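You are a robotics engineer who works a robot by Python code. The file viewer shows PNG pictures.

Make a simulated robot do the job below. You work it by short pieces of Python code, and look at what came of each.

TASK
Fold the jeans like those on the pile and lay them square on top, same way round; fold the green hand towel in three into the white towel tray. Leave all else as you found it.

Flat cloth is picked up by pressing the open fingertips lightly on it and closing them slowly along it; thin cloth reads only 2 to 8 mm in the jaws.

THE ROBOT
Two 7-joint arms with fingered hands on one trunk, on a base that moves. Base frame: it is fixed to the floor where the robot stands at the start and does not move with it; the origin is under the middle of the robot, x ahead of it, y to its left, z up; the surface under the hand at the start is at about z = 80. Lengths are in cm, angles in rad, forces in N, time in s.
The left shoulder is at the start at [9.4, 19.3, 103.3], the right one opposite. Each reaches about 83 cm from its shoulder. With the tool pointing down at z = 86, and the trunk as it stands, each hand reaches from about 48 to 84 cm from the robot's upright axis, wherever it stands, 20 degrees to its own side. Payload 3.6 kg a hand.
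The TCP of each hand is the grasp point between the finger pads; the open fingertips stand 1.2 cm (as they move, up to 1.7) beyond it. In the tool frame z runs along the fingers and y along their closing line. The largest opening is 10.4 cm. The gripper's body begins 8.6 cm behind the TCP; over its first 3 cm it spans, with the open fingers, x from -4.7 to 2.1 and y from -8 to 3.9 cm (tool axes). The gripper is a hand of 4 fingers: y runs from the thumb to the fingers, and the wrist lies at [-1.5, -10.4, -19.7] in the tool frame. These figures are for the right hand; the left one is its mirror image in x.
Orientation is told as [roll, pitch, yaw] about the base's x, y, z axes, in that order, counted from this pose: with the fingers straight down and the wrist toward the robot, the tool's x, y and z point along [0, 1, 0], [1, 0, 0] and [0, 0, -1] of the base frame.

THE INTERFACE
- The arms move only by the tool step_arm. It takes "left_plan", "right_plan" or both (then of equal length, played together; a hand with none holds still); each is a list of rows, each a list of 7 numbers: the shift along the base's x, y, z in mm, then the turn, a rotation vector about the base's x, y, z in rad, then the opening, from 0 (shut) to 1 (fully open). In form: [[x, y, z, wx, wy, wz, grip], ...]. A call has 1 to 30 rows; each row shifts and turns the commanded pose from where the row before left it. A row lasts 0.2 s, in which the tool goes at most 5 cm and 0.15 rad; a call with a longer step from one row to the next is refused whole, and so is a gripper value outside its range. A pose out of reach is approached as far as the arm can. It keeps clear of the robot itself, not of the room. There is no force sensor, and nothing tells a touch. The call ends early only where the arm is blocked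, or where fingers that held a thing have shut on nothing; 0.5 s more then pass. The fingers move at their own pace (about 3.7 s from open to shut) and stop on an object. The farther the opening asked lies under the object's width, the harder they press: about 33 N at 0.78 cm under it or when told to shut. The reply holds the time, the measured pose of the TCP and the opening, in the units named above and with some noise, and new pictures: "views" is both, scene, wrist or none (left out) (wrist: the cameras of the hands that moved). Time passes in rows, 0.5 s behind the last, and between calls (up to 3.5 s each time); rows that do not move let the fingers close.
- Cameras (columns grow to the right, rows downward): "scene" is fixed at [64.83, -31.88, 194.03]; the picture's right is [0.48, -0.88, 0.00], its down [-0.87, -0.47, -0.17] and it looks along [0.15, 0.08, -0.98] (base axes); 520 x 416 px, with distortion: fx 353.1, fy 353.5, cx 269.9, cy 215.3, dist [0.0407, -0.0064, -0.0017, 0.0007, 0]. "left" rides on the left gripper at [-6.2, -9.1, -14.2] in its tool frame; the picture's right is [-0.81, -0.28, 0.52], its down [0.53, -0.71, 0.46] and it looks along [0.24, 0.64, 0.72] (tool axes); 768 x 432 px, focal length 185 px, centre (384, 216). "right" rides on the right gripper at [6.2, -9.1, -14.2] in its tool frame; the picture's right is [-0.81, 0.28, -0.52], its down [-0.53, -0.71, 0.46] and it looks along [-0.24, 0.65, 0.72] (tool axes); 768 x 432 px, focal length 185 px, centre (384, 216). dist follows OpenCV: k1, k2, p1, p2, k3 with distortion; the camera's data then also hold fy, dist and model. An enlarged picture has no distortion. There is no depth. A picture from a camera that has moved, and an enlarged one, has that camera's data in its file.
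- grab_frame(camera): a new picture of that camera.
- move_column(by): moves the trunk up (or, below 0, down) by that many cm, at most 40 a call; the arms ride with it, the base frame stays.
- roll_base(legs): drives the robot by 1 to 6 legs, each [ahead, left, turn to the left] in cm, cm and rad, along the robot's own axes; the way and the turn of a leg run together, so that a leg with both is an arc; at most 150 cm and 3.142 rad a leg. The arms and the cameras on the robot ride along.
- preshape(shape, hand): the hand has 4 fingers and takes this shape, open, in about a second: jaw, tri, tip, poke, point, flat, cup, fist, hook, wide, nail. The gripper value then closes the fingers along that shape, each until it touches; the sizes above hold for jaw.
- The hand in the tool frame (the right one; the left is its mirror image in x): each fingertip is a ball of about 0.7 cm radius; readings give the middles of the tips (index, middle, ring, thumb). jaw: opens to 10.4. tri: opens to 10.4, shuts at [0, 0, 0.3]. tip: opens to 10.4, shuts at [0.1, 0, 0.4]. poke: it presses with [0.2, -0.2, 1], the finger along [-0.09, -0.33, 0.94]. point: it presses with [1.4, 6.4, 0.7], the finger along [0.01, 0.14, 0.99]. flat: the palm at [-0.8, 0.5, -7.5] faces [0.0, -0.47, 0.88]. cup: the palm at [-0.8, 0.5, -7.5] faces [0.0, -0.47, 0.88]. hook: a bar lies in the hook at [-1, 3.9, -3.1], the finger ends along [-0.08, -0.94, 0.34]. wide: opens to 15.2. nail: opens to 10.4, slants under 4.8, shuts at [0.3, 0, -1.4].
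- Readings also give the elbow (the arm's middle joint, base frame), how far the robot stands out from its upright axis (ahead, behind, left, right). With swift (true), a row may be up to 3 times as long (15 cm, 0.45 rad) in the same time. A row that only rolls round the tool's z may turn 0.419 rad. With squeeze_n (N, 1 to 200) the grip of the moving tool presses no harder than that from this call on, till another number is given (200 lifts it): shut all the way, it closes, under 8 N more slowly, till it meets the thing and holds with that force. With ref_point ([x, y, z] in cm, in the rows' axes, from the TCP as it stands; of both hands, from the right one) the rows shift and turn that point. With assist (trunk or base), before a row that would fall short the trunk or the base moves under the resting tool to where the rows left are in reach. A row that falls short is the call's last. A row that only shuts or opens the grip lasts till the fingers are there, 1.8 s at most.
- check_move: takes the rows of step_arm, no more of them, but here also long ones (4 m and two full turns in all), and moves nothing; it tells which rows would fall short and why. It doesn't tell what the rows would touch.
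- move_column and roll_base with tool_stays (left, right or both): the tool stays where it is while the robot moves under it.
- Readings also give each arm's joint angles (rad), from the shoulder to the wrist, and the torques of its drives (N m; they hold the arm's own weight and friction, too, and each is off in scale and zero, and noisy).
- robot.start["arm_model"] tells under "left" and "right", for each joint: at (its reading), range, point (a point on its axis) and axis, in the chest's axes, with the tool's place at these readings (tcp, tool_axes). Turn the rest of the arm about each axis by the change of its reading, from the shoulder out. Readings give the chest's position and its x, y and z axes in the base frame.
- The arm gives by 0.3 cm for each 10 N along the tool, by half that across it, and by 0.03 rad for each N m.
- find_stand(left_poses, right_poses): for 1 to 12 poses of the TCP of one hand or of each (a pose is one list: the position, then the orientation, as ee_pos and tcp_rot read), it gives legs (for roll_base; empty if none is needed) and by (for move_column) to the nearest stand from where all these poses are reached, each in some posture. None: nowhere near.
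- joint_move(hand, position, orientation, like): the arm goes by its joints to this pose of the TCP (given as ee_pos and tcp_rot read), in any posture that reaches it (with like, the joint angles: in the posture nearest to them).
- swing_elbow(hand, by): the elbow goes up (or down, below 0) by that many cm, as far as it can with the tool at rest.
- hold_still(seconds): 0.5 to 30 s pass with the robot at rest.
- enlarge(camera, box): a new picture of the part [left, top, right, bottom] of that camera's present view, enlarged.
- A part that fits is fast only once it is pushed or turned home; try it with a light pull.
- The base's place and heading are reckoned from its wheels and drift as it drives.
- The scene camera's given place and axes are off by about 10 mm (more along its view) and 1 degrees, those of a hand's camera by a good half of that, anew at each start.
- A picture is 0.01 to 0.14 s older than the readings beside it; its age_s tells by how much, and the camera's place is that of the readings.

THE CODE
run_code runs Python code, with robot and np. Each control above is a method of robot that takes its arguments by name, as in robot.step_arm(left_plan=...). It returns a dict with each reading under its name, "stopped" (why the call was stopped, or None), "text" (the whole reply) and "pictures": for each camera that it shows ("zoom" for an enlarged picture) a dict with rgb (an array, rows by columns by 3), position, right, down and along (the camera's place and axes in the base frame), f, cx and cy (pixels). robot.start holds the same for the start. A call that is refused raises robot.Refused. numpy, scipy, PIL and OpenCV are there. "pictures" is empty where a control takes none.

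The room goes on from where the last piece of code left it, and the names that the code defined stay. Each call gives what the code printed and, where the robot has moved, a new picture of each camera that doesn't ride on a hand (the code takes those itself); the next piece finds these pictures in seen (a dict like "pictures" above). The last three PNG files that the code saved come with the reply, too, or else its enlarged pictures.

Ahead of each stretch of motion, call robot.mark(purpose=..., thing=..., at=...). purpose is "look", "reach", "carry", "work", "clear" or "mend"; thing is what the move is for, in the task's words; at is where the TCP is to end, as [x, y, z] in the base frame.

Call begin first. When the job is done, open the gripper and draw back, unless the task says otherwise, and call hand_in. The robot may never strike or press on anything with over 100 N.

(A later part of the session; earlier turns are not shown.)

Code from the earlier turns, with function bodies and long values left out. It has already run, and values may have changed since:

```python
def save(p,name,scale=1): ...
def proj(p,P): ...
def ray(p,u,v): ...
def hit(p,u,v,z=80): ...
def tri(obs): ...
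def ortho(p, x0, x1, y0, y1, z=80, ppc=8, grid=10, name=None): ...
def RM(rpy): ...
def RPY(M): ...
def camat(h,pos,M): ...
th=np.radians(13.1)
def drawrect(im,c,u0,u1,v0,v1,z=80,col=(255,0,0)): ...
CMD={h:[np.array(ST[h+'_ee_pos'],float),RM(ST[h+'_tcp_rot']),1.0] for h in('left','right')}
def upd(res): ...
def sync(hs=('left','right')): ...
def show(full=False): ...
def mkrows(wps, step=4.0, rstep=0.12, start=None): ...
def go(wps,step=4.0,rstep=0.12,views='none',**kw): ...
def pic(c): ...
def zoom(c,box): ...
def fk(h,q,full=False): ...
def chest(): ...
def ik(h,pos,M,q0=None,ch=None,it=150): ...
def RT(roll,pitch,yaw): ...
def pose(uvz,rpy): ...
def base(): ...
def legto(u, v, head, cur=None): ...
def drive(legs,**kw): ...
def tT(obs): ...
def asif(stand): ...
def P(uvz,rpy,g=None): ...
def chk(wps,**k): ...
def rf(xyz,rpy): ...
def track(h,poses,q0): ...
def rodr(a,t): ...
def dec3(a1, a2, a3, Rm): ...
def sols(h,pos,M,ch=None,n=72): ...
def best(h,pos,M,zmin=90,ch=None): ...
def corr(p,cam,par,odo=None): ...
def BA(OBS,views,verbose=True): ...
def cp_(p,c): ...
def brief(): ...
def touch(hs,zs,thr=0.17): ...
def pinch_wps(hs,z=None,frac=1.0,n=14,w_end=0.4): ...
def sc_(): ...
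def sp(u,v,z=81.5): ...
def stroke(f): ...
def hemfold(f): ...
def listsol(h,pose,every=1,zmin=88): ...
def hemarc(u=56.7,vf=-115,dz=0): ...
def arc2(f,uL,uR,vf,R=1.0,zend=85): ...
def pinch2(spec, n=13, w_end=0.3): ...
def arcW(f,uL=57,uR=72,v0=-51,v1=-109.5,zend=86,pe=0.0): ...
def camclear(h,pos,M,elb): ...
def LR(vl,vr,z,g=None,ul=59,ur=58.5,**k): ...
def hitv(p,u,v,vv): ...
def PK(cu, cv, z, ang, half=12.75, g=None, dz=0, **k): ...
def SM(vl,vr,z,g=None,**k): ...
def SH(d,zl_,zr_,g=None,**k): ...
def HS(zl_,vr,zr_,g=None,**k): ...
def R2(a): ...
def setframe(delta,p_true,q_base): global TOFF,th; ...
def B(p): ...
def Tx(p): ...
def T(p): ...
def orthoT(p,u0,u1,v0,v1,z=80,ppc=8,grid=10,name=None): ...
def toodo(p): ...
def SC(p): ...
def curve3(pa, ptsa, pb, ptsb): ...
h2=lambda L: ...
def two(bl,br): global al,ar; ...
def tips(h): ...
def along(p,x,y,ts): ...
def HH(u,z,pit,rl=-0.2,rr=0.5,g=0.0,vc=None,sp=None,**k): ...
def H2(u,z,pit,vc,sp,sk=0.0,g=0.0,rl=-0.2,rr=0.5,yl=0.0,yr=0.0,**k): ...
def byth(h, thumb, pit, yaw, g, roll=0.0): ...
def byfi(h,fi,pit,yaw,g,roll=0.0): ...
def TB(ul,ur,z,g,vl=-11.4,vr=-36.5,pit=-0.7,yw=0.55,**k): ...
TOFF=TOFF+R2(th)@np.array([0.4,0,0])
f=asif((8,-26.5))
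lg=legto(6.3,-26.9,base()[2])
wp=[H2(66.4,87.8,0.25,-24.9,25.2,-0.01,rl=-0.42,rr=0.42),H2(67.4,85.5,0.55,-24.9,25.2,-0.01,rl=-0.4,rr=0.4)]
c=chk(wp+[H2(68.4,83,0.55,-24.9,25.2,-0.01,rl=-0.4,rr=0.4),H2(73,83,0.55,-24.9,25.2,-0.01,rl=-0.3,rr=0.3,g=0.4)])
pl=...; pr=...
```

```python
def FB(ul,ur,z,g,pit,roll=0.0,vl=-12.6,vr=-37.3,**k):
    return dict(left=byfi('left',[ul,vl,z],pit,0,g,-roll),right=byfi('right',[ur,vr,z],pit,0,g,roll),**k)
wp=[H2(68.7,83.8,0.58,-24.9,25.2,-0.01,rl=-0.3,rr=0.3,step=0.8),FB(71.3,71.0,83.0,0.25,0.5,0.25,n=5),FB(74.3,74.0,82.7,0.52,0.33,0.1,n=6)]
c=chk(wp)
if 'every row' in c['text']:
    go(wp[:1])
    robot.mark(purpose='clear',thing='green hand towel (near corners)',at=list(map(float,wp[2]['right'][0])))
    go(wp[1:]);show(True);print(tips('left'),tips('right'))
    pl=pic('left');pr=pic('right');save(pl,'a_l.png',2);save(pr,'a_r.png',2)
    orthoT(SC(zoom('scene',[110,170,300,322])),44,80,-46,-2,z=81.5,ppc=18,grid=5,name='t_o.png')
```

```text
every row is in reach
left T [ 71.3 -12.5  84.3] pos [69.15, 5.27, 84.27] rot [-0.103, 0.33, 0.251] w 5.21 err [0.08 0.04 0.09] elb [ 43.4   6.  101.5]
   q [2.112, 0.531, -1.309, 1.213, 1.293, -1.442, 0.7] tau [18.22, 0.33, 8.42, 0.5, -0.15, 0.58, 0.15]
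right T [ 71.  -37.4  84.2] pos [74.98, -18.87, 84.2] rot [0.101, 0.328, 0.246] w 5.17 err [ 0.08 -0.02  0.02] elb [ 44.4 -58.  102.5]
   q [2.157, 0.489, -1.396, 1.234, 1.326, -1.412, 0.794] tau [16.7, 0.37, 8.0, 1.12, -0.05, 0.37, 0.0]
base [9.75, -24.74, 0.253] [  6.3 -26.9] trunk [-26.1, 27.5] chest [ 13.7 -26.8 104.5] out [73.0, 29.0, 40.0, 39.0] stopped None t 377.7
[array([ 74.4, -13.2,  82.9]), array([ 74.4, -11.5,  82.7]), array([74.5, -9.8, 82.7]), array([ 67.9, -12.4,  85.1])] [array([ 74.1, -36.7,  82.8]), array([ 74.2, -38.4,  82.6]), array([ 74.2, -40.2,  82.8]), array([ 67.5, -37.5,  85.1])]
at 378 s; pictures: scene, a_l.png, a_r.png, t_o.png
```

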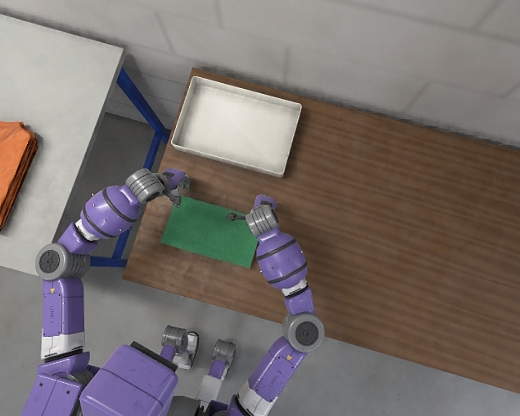

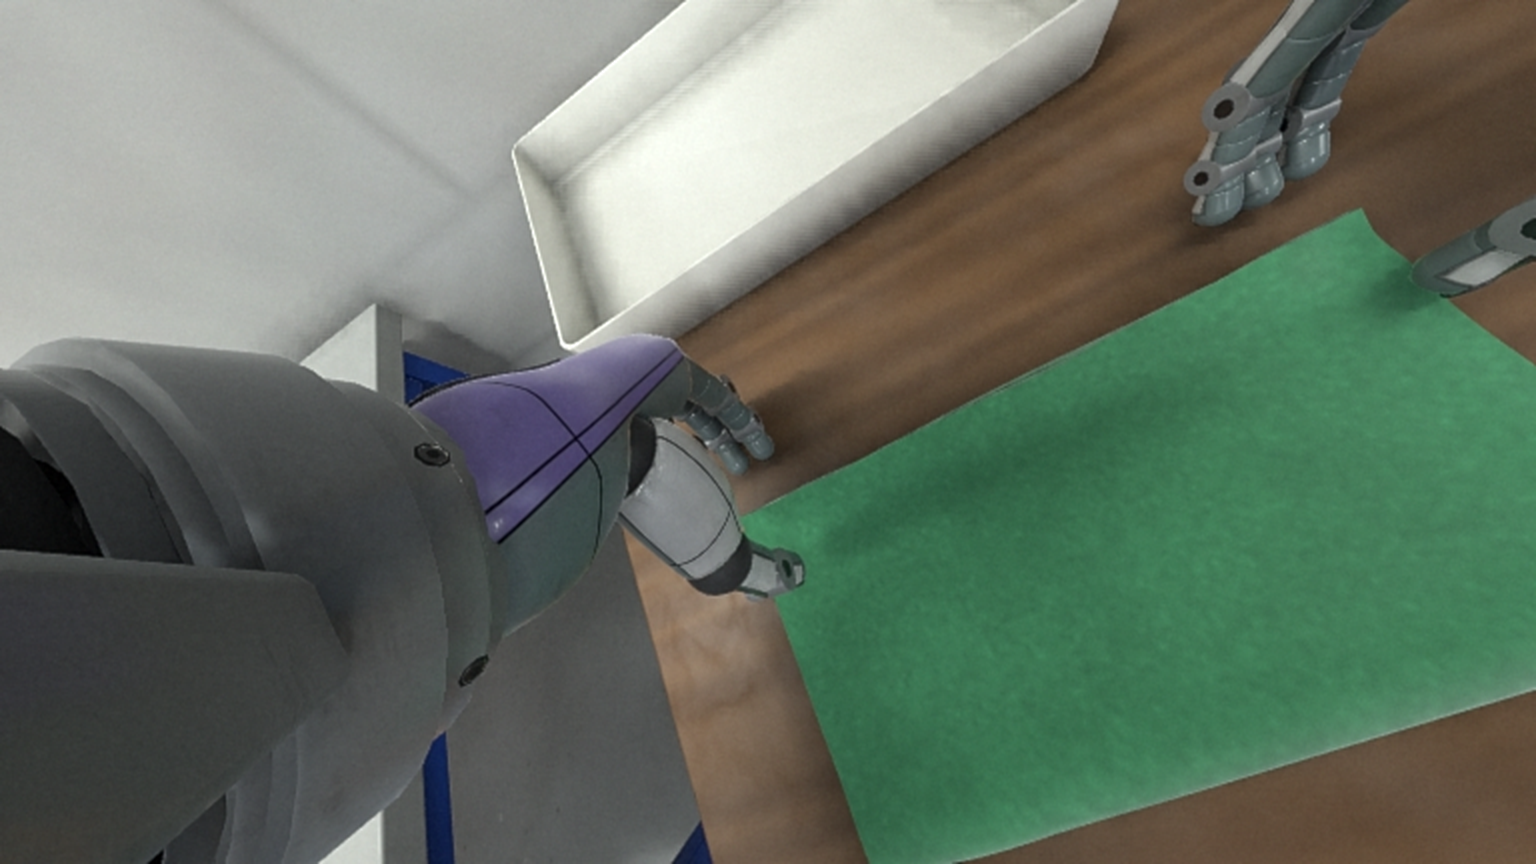

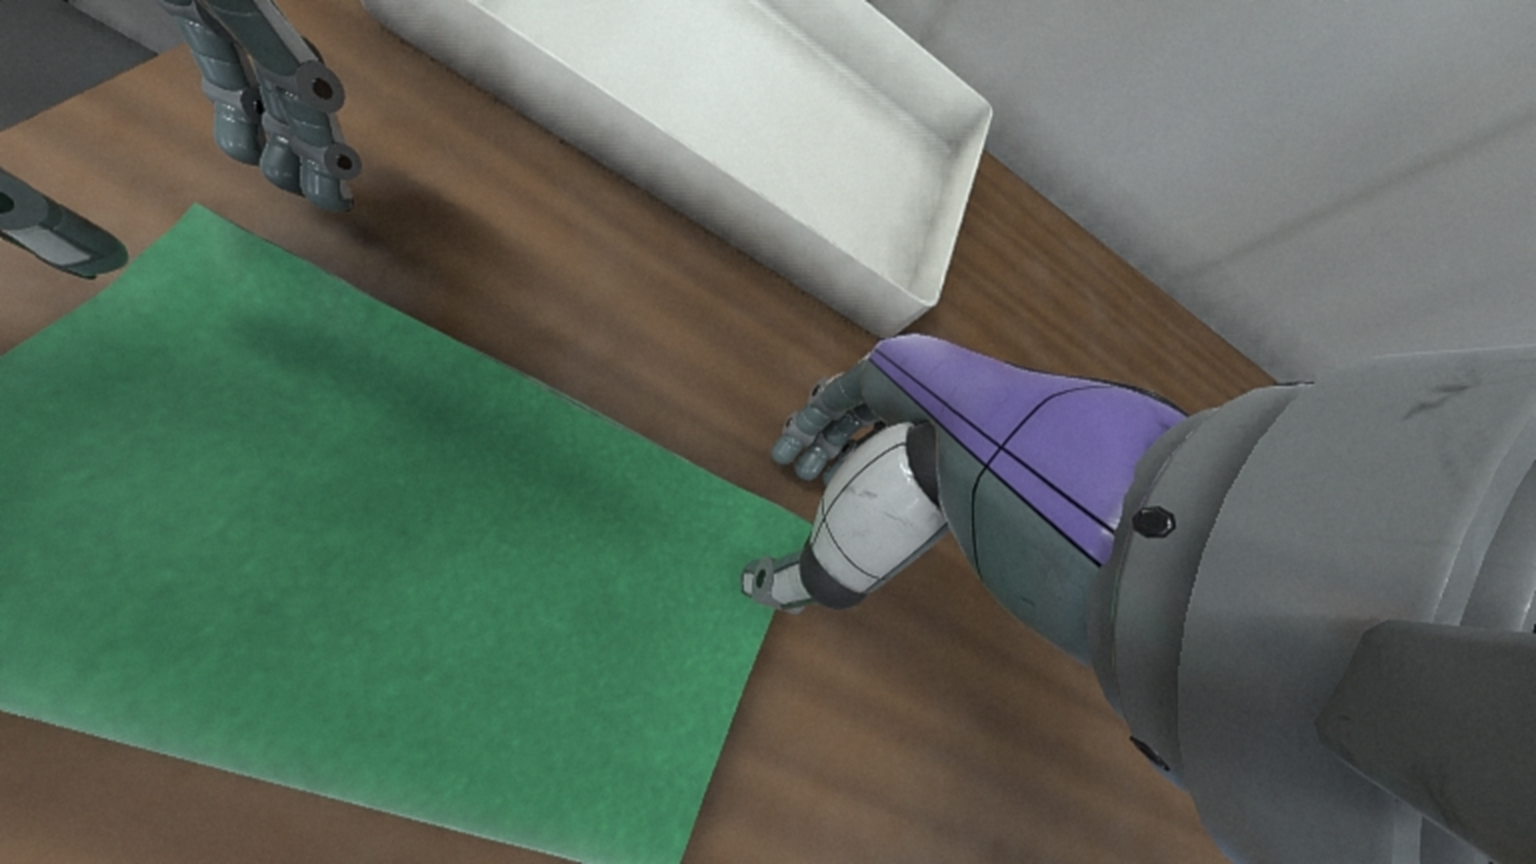

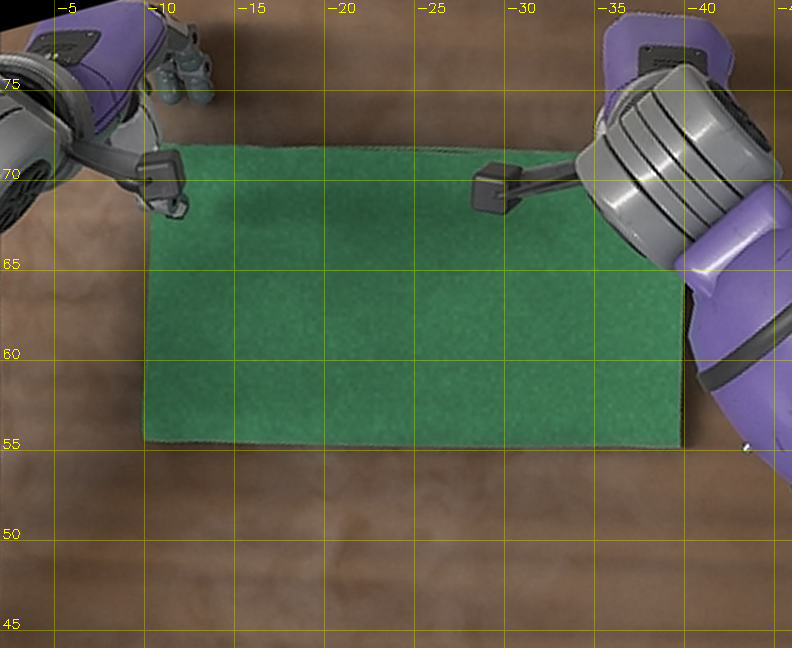

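```python
plc=cp_(pl,'left');prc=cp_(pr,'right')
print('far L',T(hit(prc,196/2,203/2,82)),'far R',T(hit(plc,1362/2,208/2,82)))
print('far edge',[T(hit(plc,x/2,y/2,81.7)) for x,y in((745,514),(860,459),(1000,387),(1200,284))],[T(hit(prc,x/2,y/2,81.7)) for x,y in((810,521),(690,463),(530,378),(330,273))])
print('far edge stereo',tT([(plc,1010/2,383/2),(prc,530/2,378/2)]))
orthoT(plc,80,116,-48,0,z=85,ppc=14,grid=5,name='t_tl.png');orthoT(prc,80,116,-48,0,z=85,ppc=14,grid=5,name='t_tr.png')
for u0 in(25,27,29):
    f=asif((u0,-25))
    for u,z,p in((104.5,82.3,0.0),(104.5,82.3,0.2),(104.5,82.3,-0.15)):
        print(u0,u,z,p,'L',best('left',*f([u,-12,z],[0,p,0])[:2]).split('|')[1],'R',best('right',*f([u,-34,z],[0,p,0])[:2]).split('|')[1])
ps=pic('scene');psc=SC(ps)
print('knees',[T(hit(psc,x,y,45)) for x,y in((175,328),(225,342))])
```

```text
far L [ 71.4 -10.3  82. ] far R [ 71.  -40.6  82. ]
far edge [array([ 71.6, -10.4,  81.7]), array([ 71.3, -17.6,  81.7]), array([ 71.4, -25.3,  81.7]), array([ 71.4, -34.7,  81.7])] [array([ 71.4, -40.1,  81.7]), array([ 71.2, -32.8,  81.7]), array([ 71.3, -24.2,  81.7]), array([ 71.4, -15.2,  81.7])]
far edge stereo (array([ 70.9, -25. ,  83.5]), [0.0, 0.0])
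25 104.5 82.3 0.0 L  -1: none R  -1: none
25 104.5 82.3 0.2 L  -1: none R  -1: none
25 104.5 82.3 -0.15 L  -1: m0.69 q[ 2.14  0.29 -1.54  0.79  1.05 -0.86  0.68] ez101 R  -1: m0.61 q[ 2.14  0.21 -1.53  0.75  1.01 -0.88  0.73] ez101
27 104.5 82.3 0.0 L  -1: m0.65 q[ 2.17  0.25 -1.53  0.7   1.21 -0.99  0.54] ez102 R  -1: m0.57 q[ 2.17  0.17 -1.53  0.65  1.18 -1.    0.59] ez102
27 104.5 82.3 0.2 L  -1: none R  -1: none
27 104.5 82.3 -0.15 L  -1: m0.78 q[ 2.14  0.38 -1.55  0.99  0.98 -0.91  0.8 ] ez101 R  -1: m0.71 q[ 2.15  0.3  -1.57  0.95  0.96 -0.93  0.86] ez102
29 104.5 82.3 0.0 L  -1: m0.75 q[ 2.17  0.35 -1.55  0.92  1.15 -1.03  0.67] ez102 R  -1: m0.67 q[ 2.18  0.27 -1.57  0.88  1.14 -1.04  0.73] ez103
29 104.5 82.3 0.2 L  -1: none R  -1: none
29 104.5 82.3 -0.15 L  -1: m0.85 q[ 2.09  0.45 -1.47  1.14  0.89 -0.99  0.86] ez100 R  -1: m0.78 q[ 2.16  0.38 -1.59  1.11  0.93 -0.97  0.96] ez102
knees [array([ 24. , -15.1,  45. ]), array([ 24. , -36.2,  45. ])]
at 378 s; pictures: t_tl.png, t_tr.png
```

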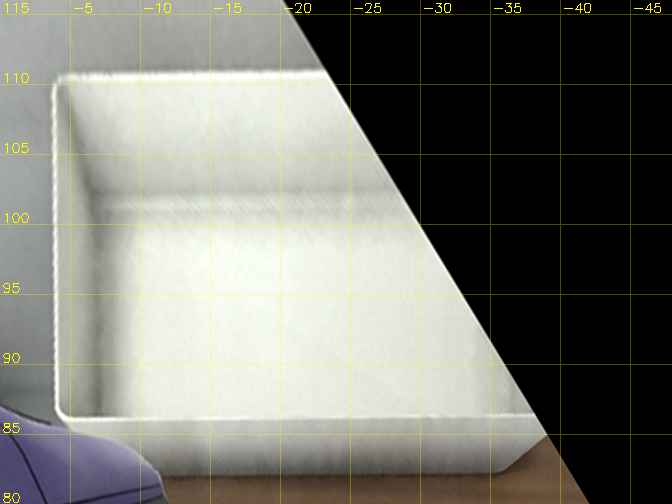

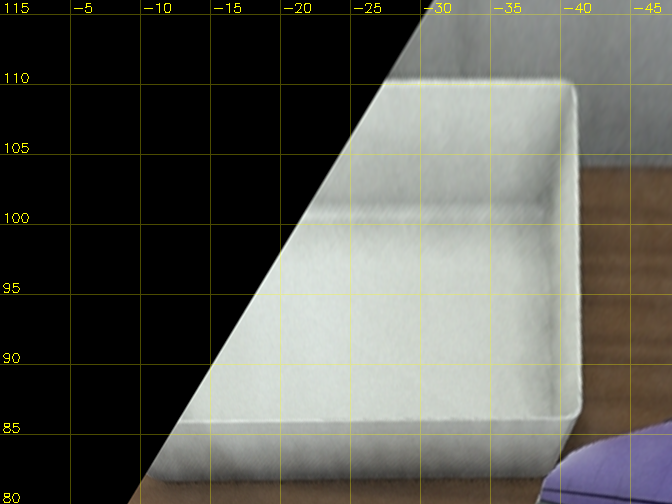

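```python
TOFF=TOFF-R2(th)@np.array([0.35,0,0]);sync();CMD['left'][2]=0.52;CMD['right'][2]=0.52
VL,VR=-14.2,-36.2
def TP(ul,ur,z,g,pit,**k): return dict(left=byth('left',[ul,VL,z],pit,0,g),right=byth('right',[ur,VR,z],pit,0,g),**k)
wp=[TP(68.2,68.0,83.6,0.42,0.25,n=3),TP(68.2,68.0,82.2,0.38,0.2,n=2)]
c=chk(wp+[TP(68.2,68.0,81.6,0.08,0.42)])
if 'every row' in c['text']:
    robot.mark(purpose='reach',thing='green hand towel (folded, far edge)',at=list(map(float,wp[1]['right'][0])))
    go(wp);brief();print(tips('left'),tips('right'))
    go([TP(68.2,68.0,81.7,0.38,0.2,n=1)]);brief();print(tips('left'),tips('right'))
    two([540,40,768,170],[0,40,228,170])
```

```text
every row is in reach
l z 81.87 cmd 81.95 w 4.15 tau [17.3  0.   9.  -0.4 -0.2  0.5  0.1] tips z [0.35 0.4  0.16 0.41] | r z 81.93 cmd 81.95 w 4.06 tau [16.6 -0.4  8.4  0.4 -0.2  0.3 -0. ] tips z [ 0.33  0.42 -0.04  0.31]
[array([ 73.5, -14.9,  81. ]), array([ 73.4, -13.1,  80.9]), array([ 73.6, -11.4,  81.2]), array([ 68.1, -14.1,  82. ])] [array([ 73.3, -35.7,  81.1]), array([ 73.3, -37.3,  81. ]), array([ 73.4, -39. ,  81.4]), array([ 68. , -36.3,  82.2])]
l z 81.66 cmd 81.45 w 4.15 tau [14.9 -0.   6.5  0.3 -0.1  0.1  0.1] tips z [0.3  0.4  0.16 0.2 ] | r z 81.69 cmd 81.45 w 4.08 tau [13.3  0.8  6.6  1.4 -0.1  0.1  0. ] tips z [ 0.39  0.42 -0.04  0.28]
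[array([ 73.5, -14.8,  80.8]), array([ 73.5, -13.1,  80.7]), array([ 73.6, -11.4,  81. ]), array([ 68.2, -14.2,  82. ])] [array([ 73.3, -35.5,  80.8]), array([ 73.4, -37.3,  80.8]), array([ 73.5, -38.9,  81.2]), array([ 67.9, -36.2,  82. ])]
at 380 s; pictures: scene, a_zl.png, a_zr.png
```

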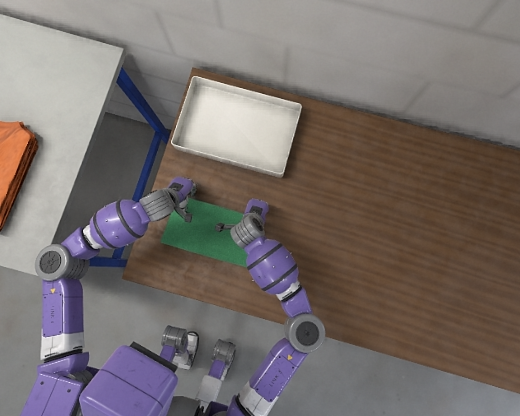

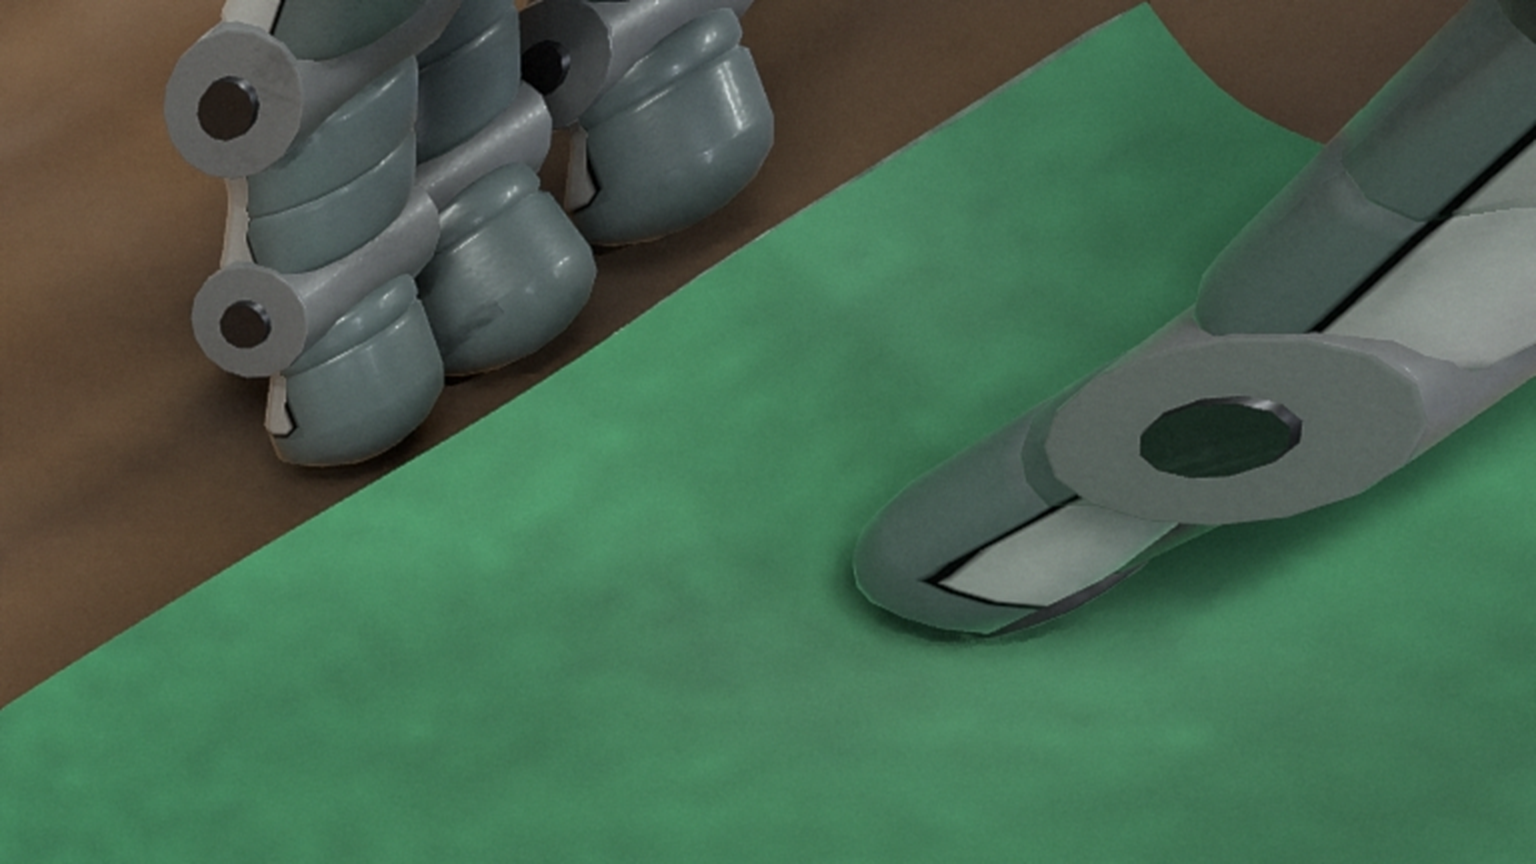

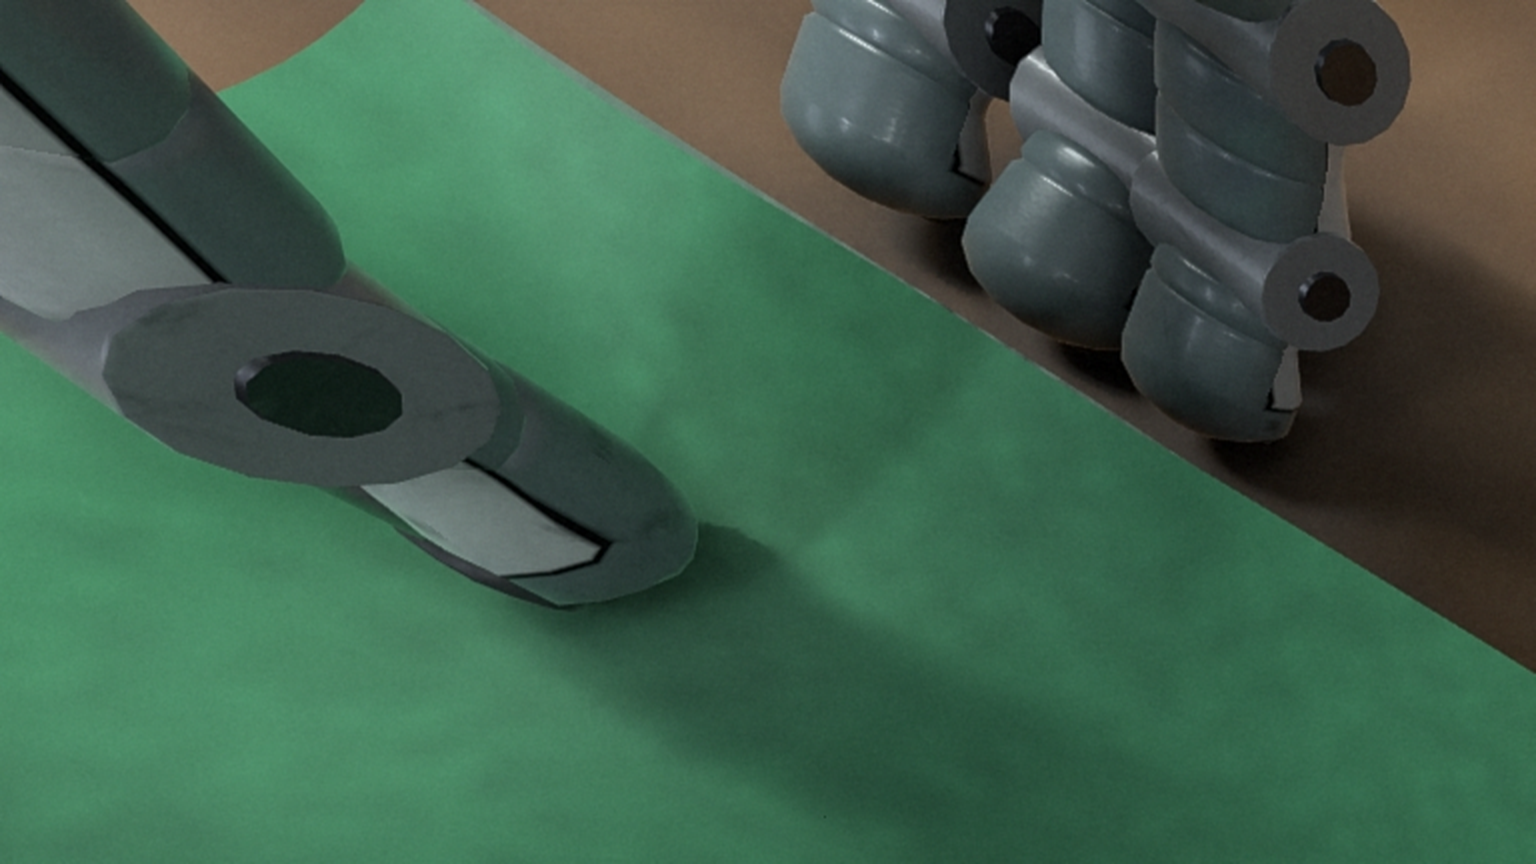

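```python
w3=TP(68.2,68.0,81.85,0.10,0.42,n=4)
w4={h:(w3[h][0]+np.array([0,0,0.35]),w3[h][1],0.0) for h in('left','right')};w4['n']=3
w5=dict(w4);w5['n']=3
go([TP(68.2,68.0,81.8,0.22,0.29,n=6),w3,w4,w5]);brief();print(tips('left'),tips('right'))
two([500,30,768,200],[0,30,268,200])
pr=pic('right');save(pr,'a_r.png',2)
```

```text
l z 81.95 cmd 81.94 w 0.21 tau [18.2  0.6  7.5  0.  -0.2  0.1  0. ] tips z [ 0.45  0.31 -0.05  0.16] | r z 81.99 cmd 81.94 w 0.45 tau [16.4  0.9  7.1  0.7 -0.1  0.1 -0. ] tips z [ 0.42  0.25 -0.02  0.2 ]
[array([ 70.3, -14.8,  81.1]), array([ 70. , -13.3,  81.4]), array([ 69.9, -11.5,  81.9]), array([ 68.9, -14.4,  82. ])] [array([ 70. , -35.6,  81.2]), array([ 70.1, -37.3,  81.3]), array([ 69.7, -39. ,  81.8]), array([ 68.5, -36.2,  82.1])]
at 384 s; pictures: scene, a_zl.png, a_zr.png, a_r.png
```

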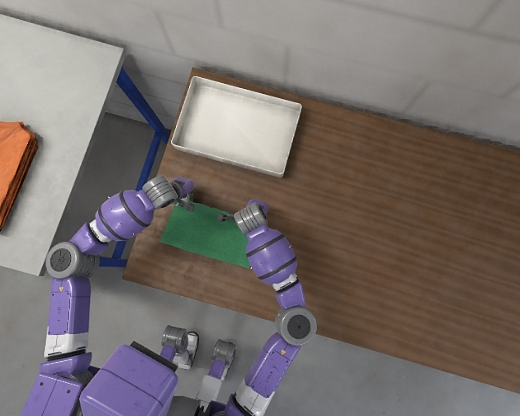

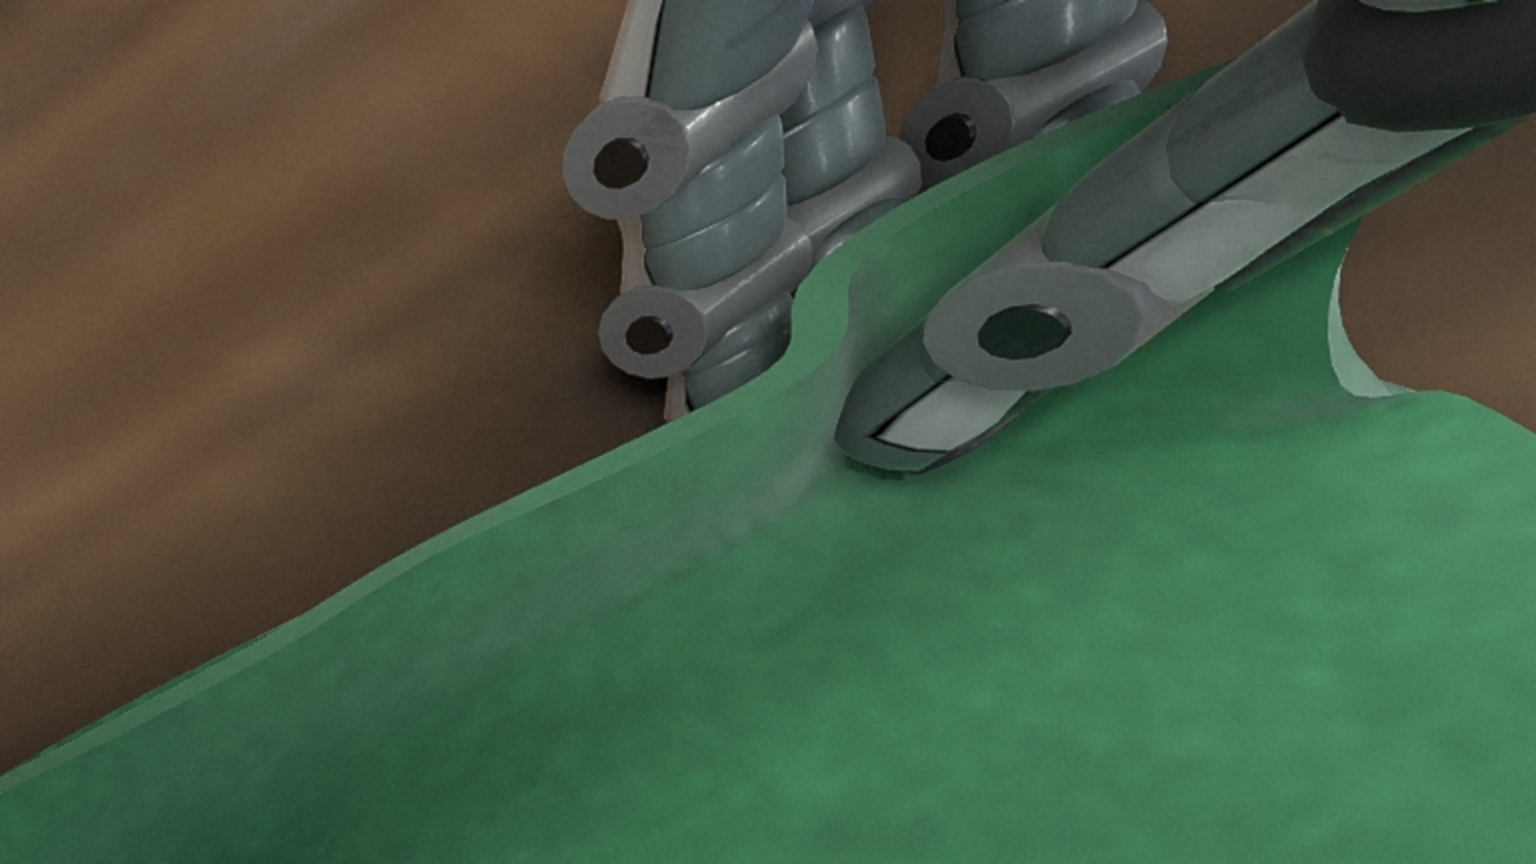

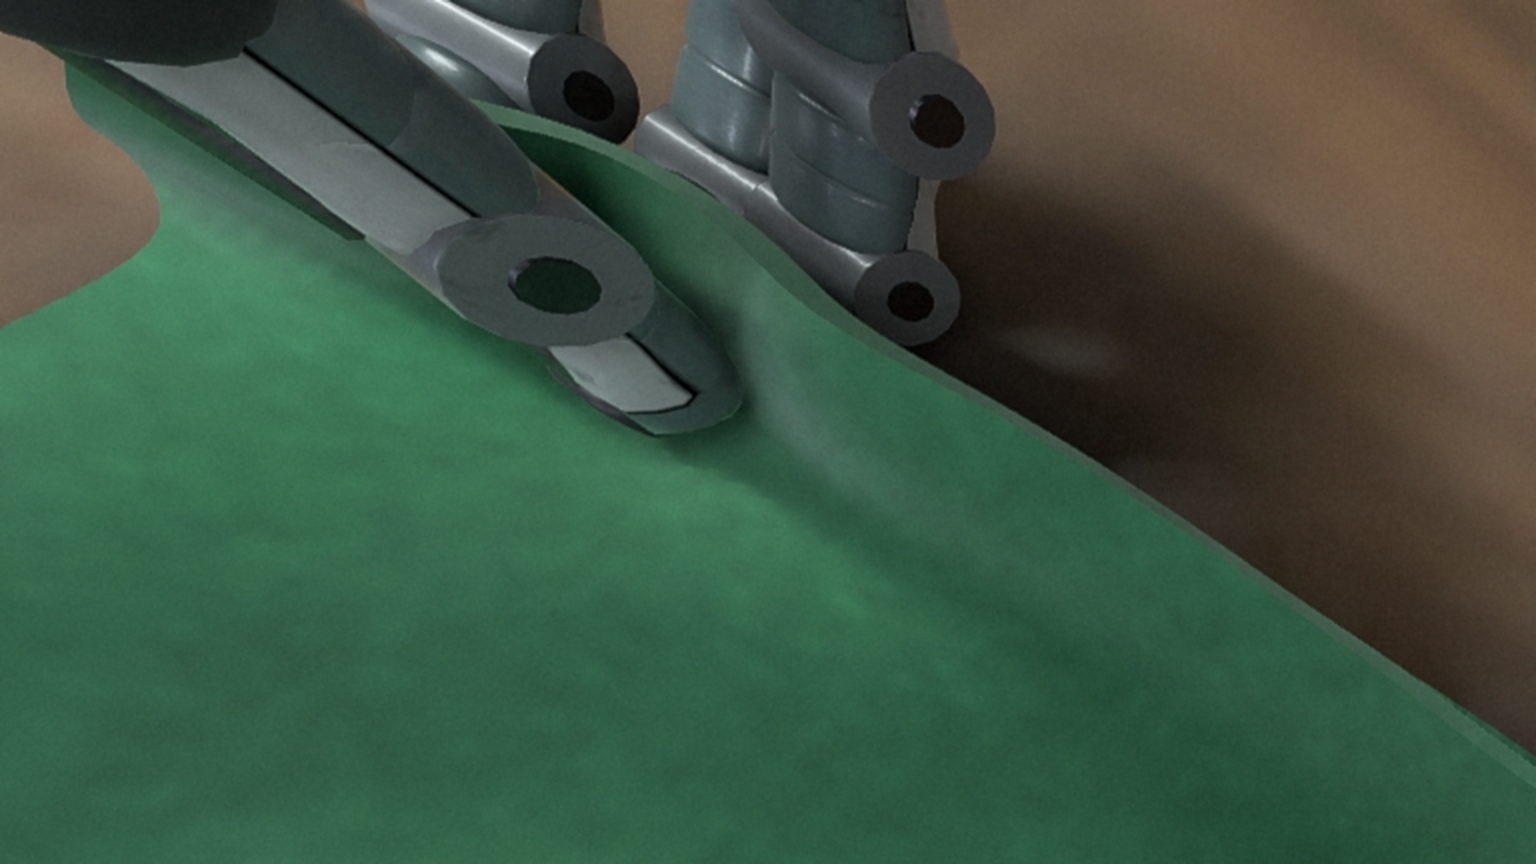

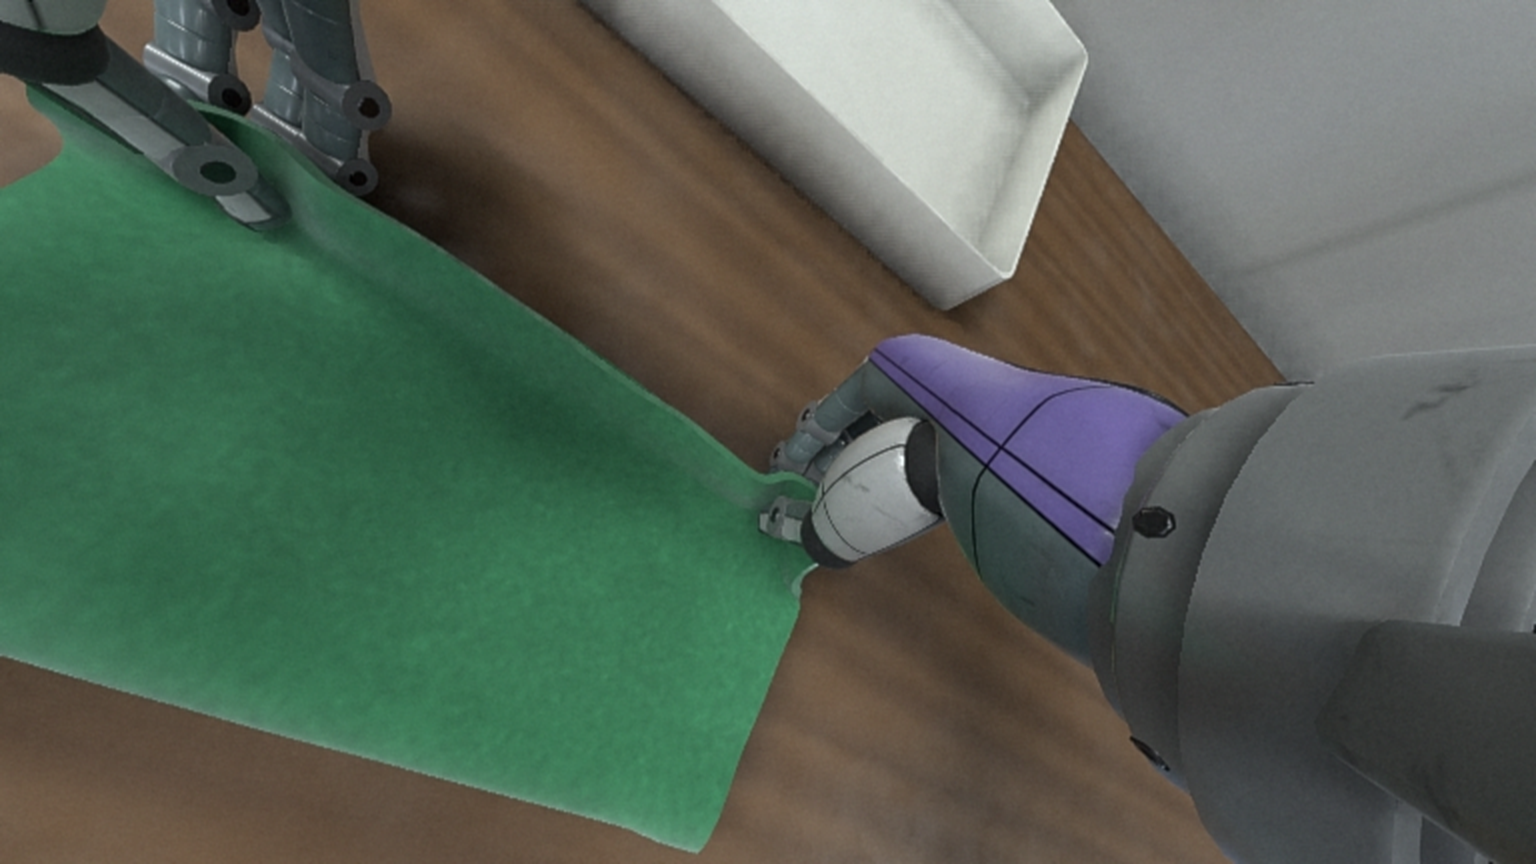

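```python
print(T(CMD['left'][0]),T(CMD['right'][0]))
def H3(u,z,pit,vc=-25.2,sp=22.2,g=0.0,**k): return H2(u,z,pit,vc,sp,-0.005,g=g,rl=0,rr=0,**k)
robot.mark(purpose='carry',thing='green hand towel (folded) into the tray',at=list(map(float,B([102.4,-34,82.5]))))
go([H3(68.8,85,0.3),H3(67.5,89,0.15)],step=1.3);brief()
pl=pic('left');pr=pic('right');save(pl,'a_l.png',2);save(pr,'a_r.png',2)
zs=zoom('scene',[140,175,290,295]);save(zs,'t_z.png',2)
```

```text
[ 69.5 -14.2  81.9] [ 69.3 -36.2  81.9]
l z 89.01 cmd 89.00 w 0.20 tau [16.5 -0.7  9.4 -1.6 -0.4  0.3  0.1] tips z [ 0.51  0.25 -0.05  0.13] | r z 88.99 cmd 89.00 w 0.38 tau [15.1 -0.   8.5 -0.5 -0.4  0.1 -0. ] tips z [0.44 0.45 0.03 0.08]
at 386 s; pictures: scene, a_l.png, a_r.png, t_z.png
```

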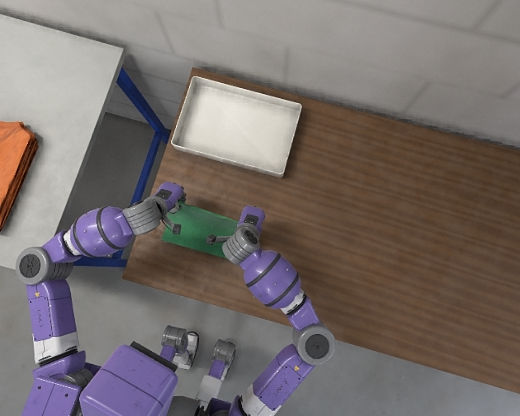

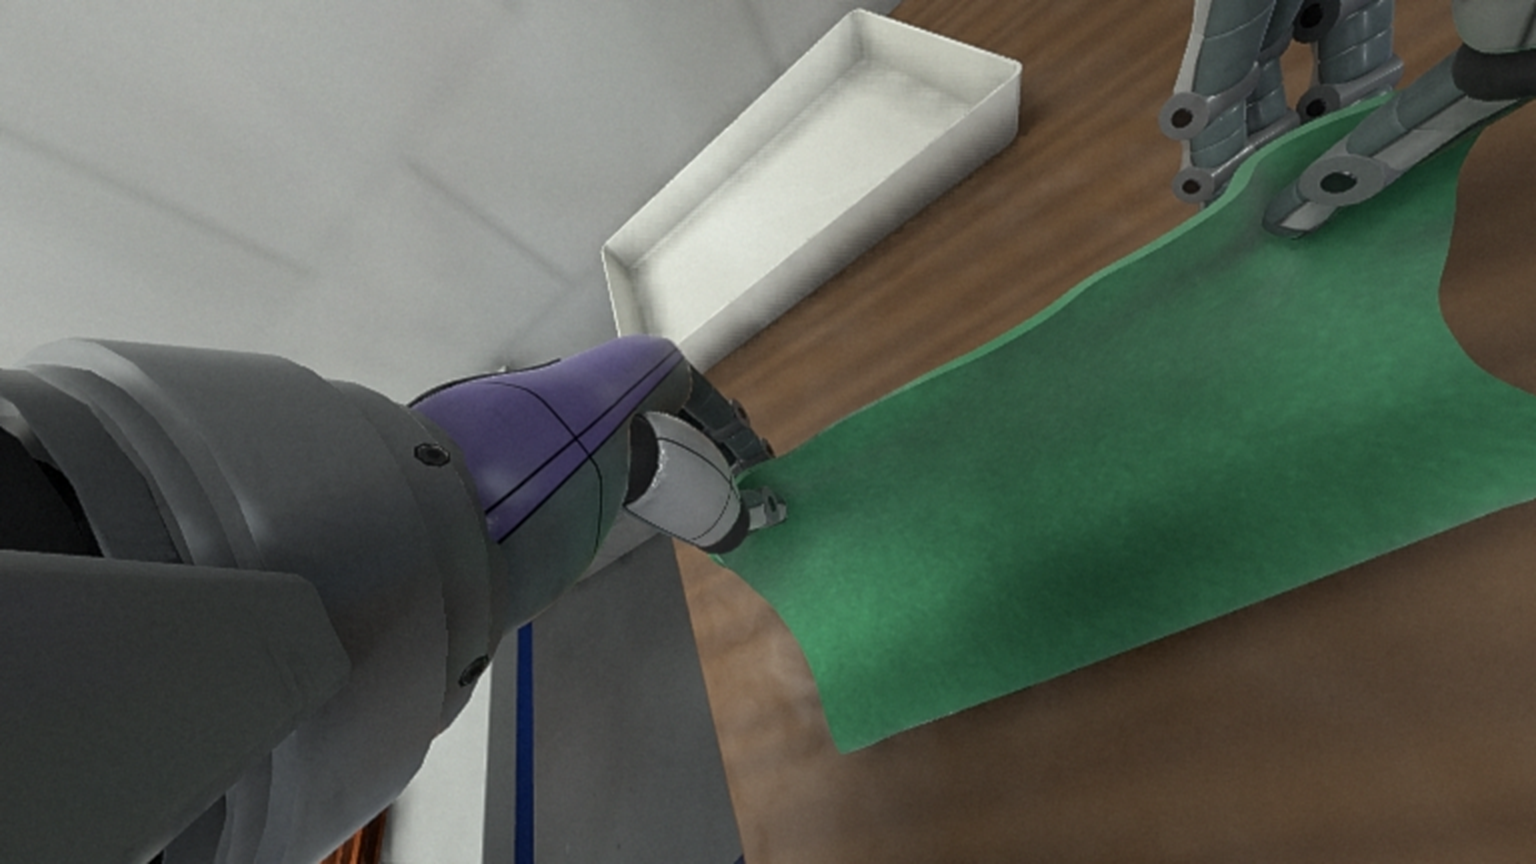

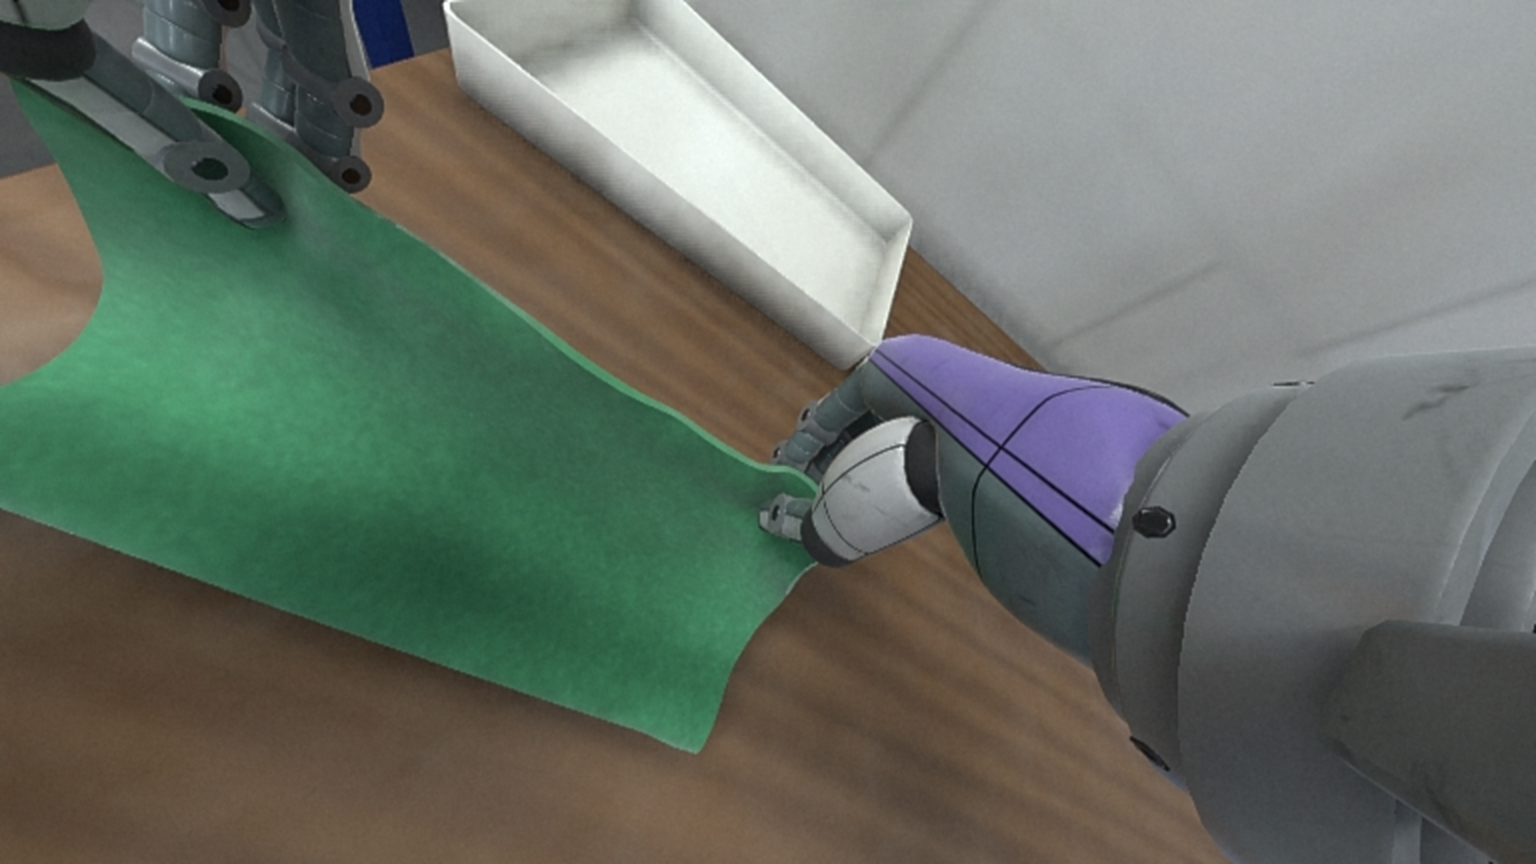

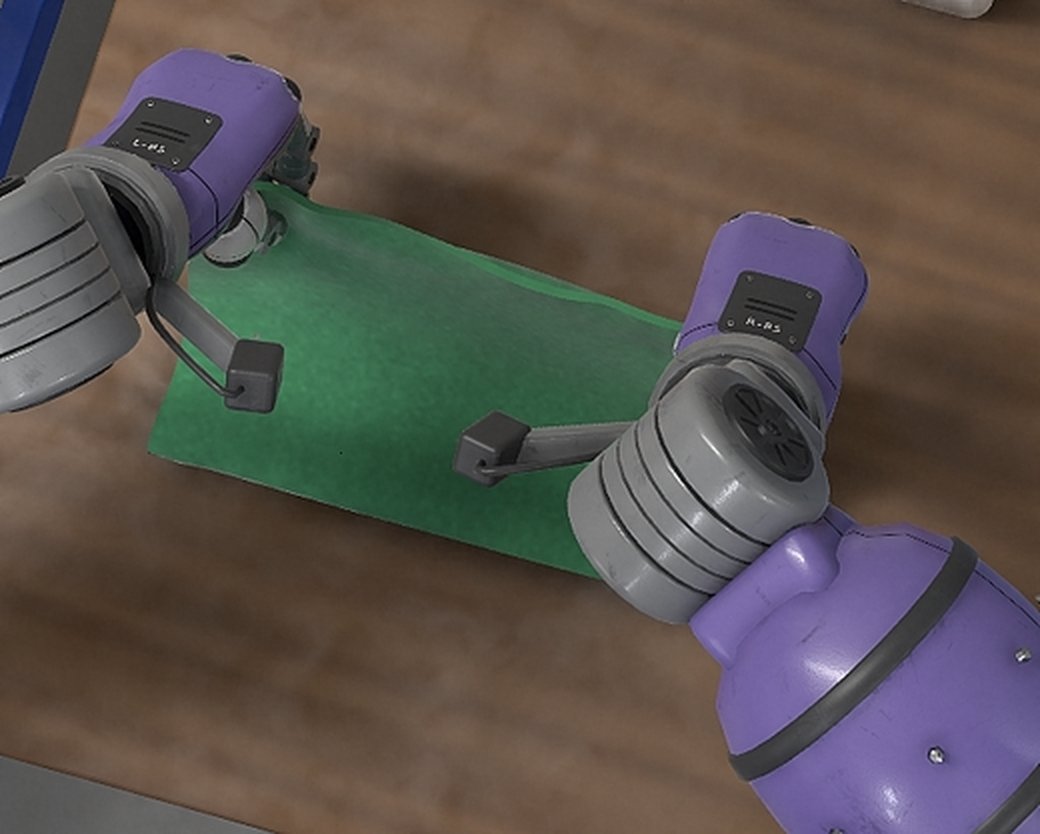

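```python
wp=[H3(65,95,0.05,vc=-24.8),H3(67,102,-0.05,vc=-23.2)]
c=chk(wp)
if 'every row' in c['text']:
    go(wp,step=2.0);brief()
    lg=legto(25.6,-26.9,th);print(lg)
    drive([lg]);CMD['left'][2]=0.0;CMD['right'][2]=0.0;show(True)
    pl=pic('left');pr=pic('right');save(pl,'a_l.png',2);save(pr,'a_r.png',2)
```

```text
every row is in reach
l z 101.99 cmd 102.00 w 0.20 tau [15.7 -0.3  9.  -2.  -0.6  0.4  0.1] tips z [ 0.51  0.39 -0.05  0.04] | r z 102.01 cmd 102.00 w 0.33 tau [14.3  0.7  8.  -1.  -0.7  0.3  0.1] tips z [0.44 0.45 0.03 0.13]
[18.925387267204613, 0.016506367661517952, -0.003361867988742856]
left T [ 85.8 -12.3 102. ] pos [82.76, 9.04, 101.96] rot [0.003, -0.047, 0.248] w 0.2 err [0. 0. 0.] elb [ 59.4  10.4 108.4]
   q [2.365, 0.695, -1.211, 1.696, 1.175, -1.62, 0.911] tau [15.7, -0.51, 8.48, -2.13, -0.6, 0.48, 0.12]
right T [ 85.6 -34.4 102. ] pos [88.07, -12.47, 102.0] rot [-0.002, -0.045, 0.253] w 0.29 err [0. 0. 0.] elb [ 61.5 -59.8 110.8]
   q [2.449, 0.545, -1.326, 1.656, 1.194, -1.604, 1.058] tau [14.38, 0.3, 8.06, -1.98, -0.68, 0.24, -0.01]
base [27.31, -20.27, 0.253] [ 24.8 -27. ] trunk [-26.1, 27.6] chest [ 32.7 -26.8 104.5] out [66.0, 29.0, 45.0, 40.0] stopped None t 389.9
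at 390 s; pictures: scene, a_l.png, a_r.png
```

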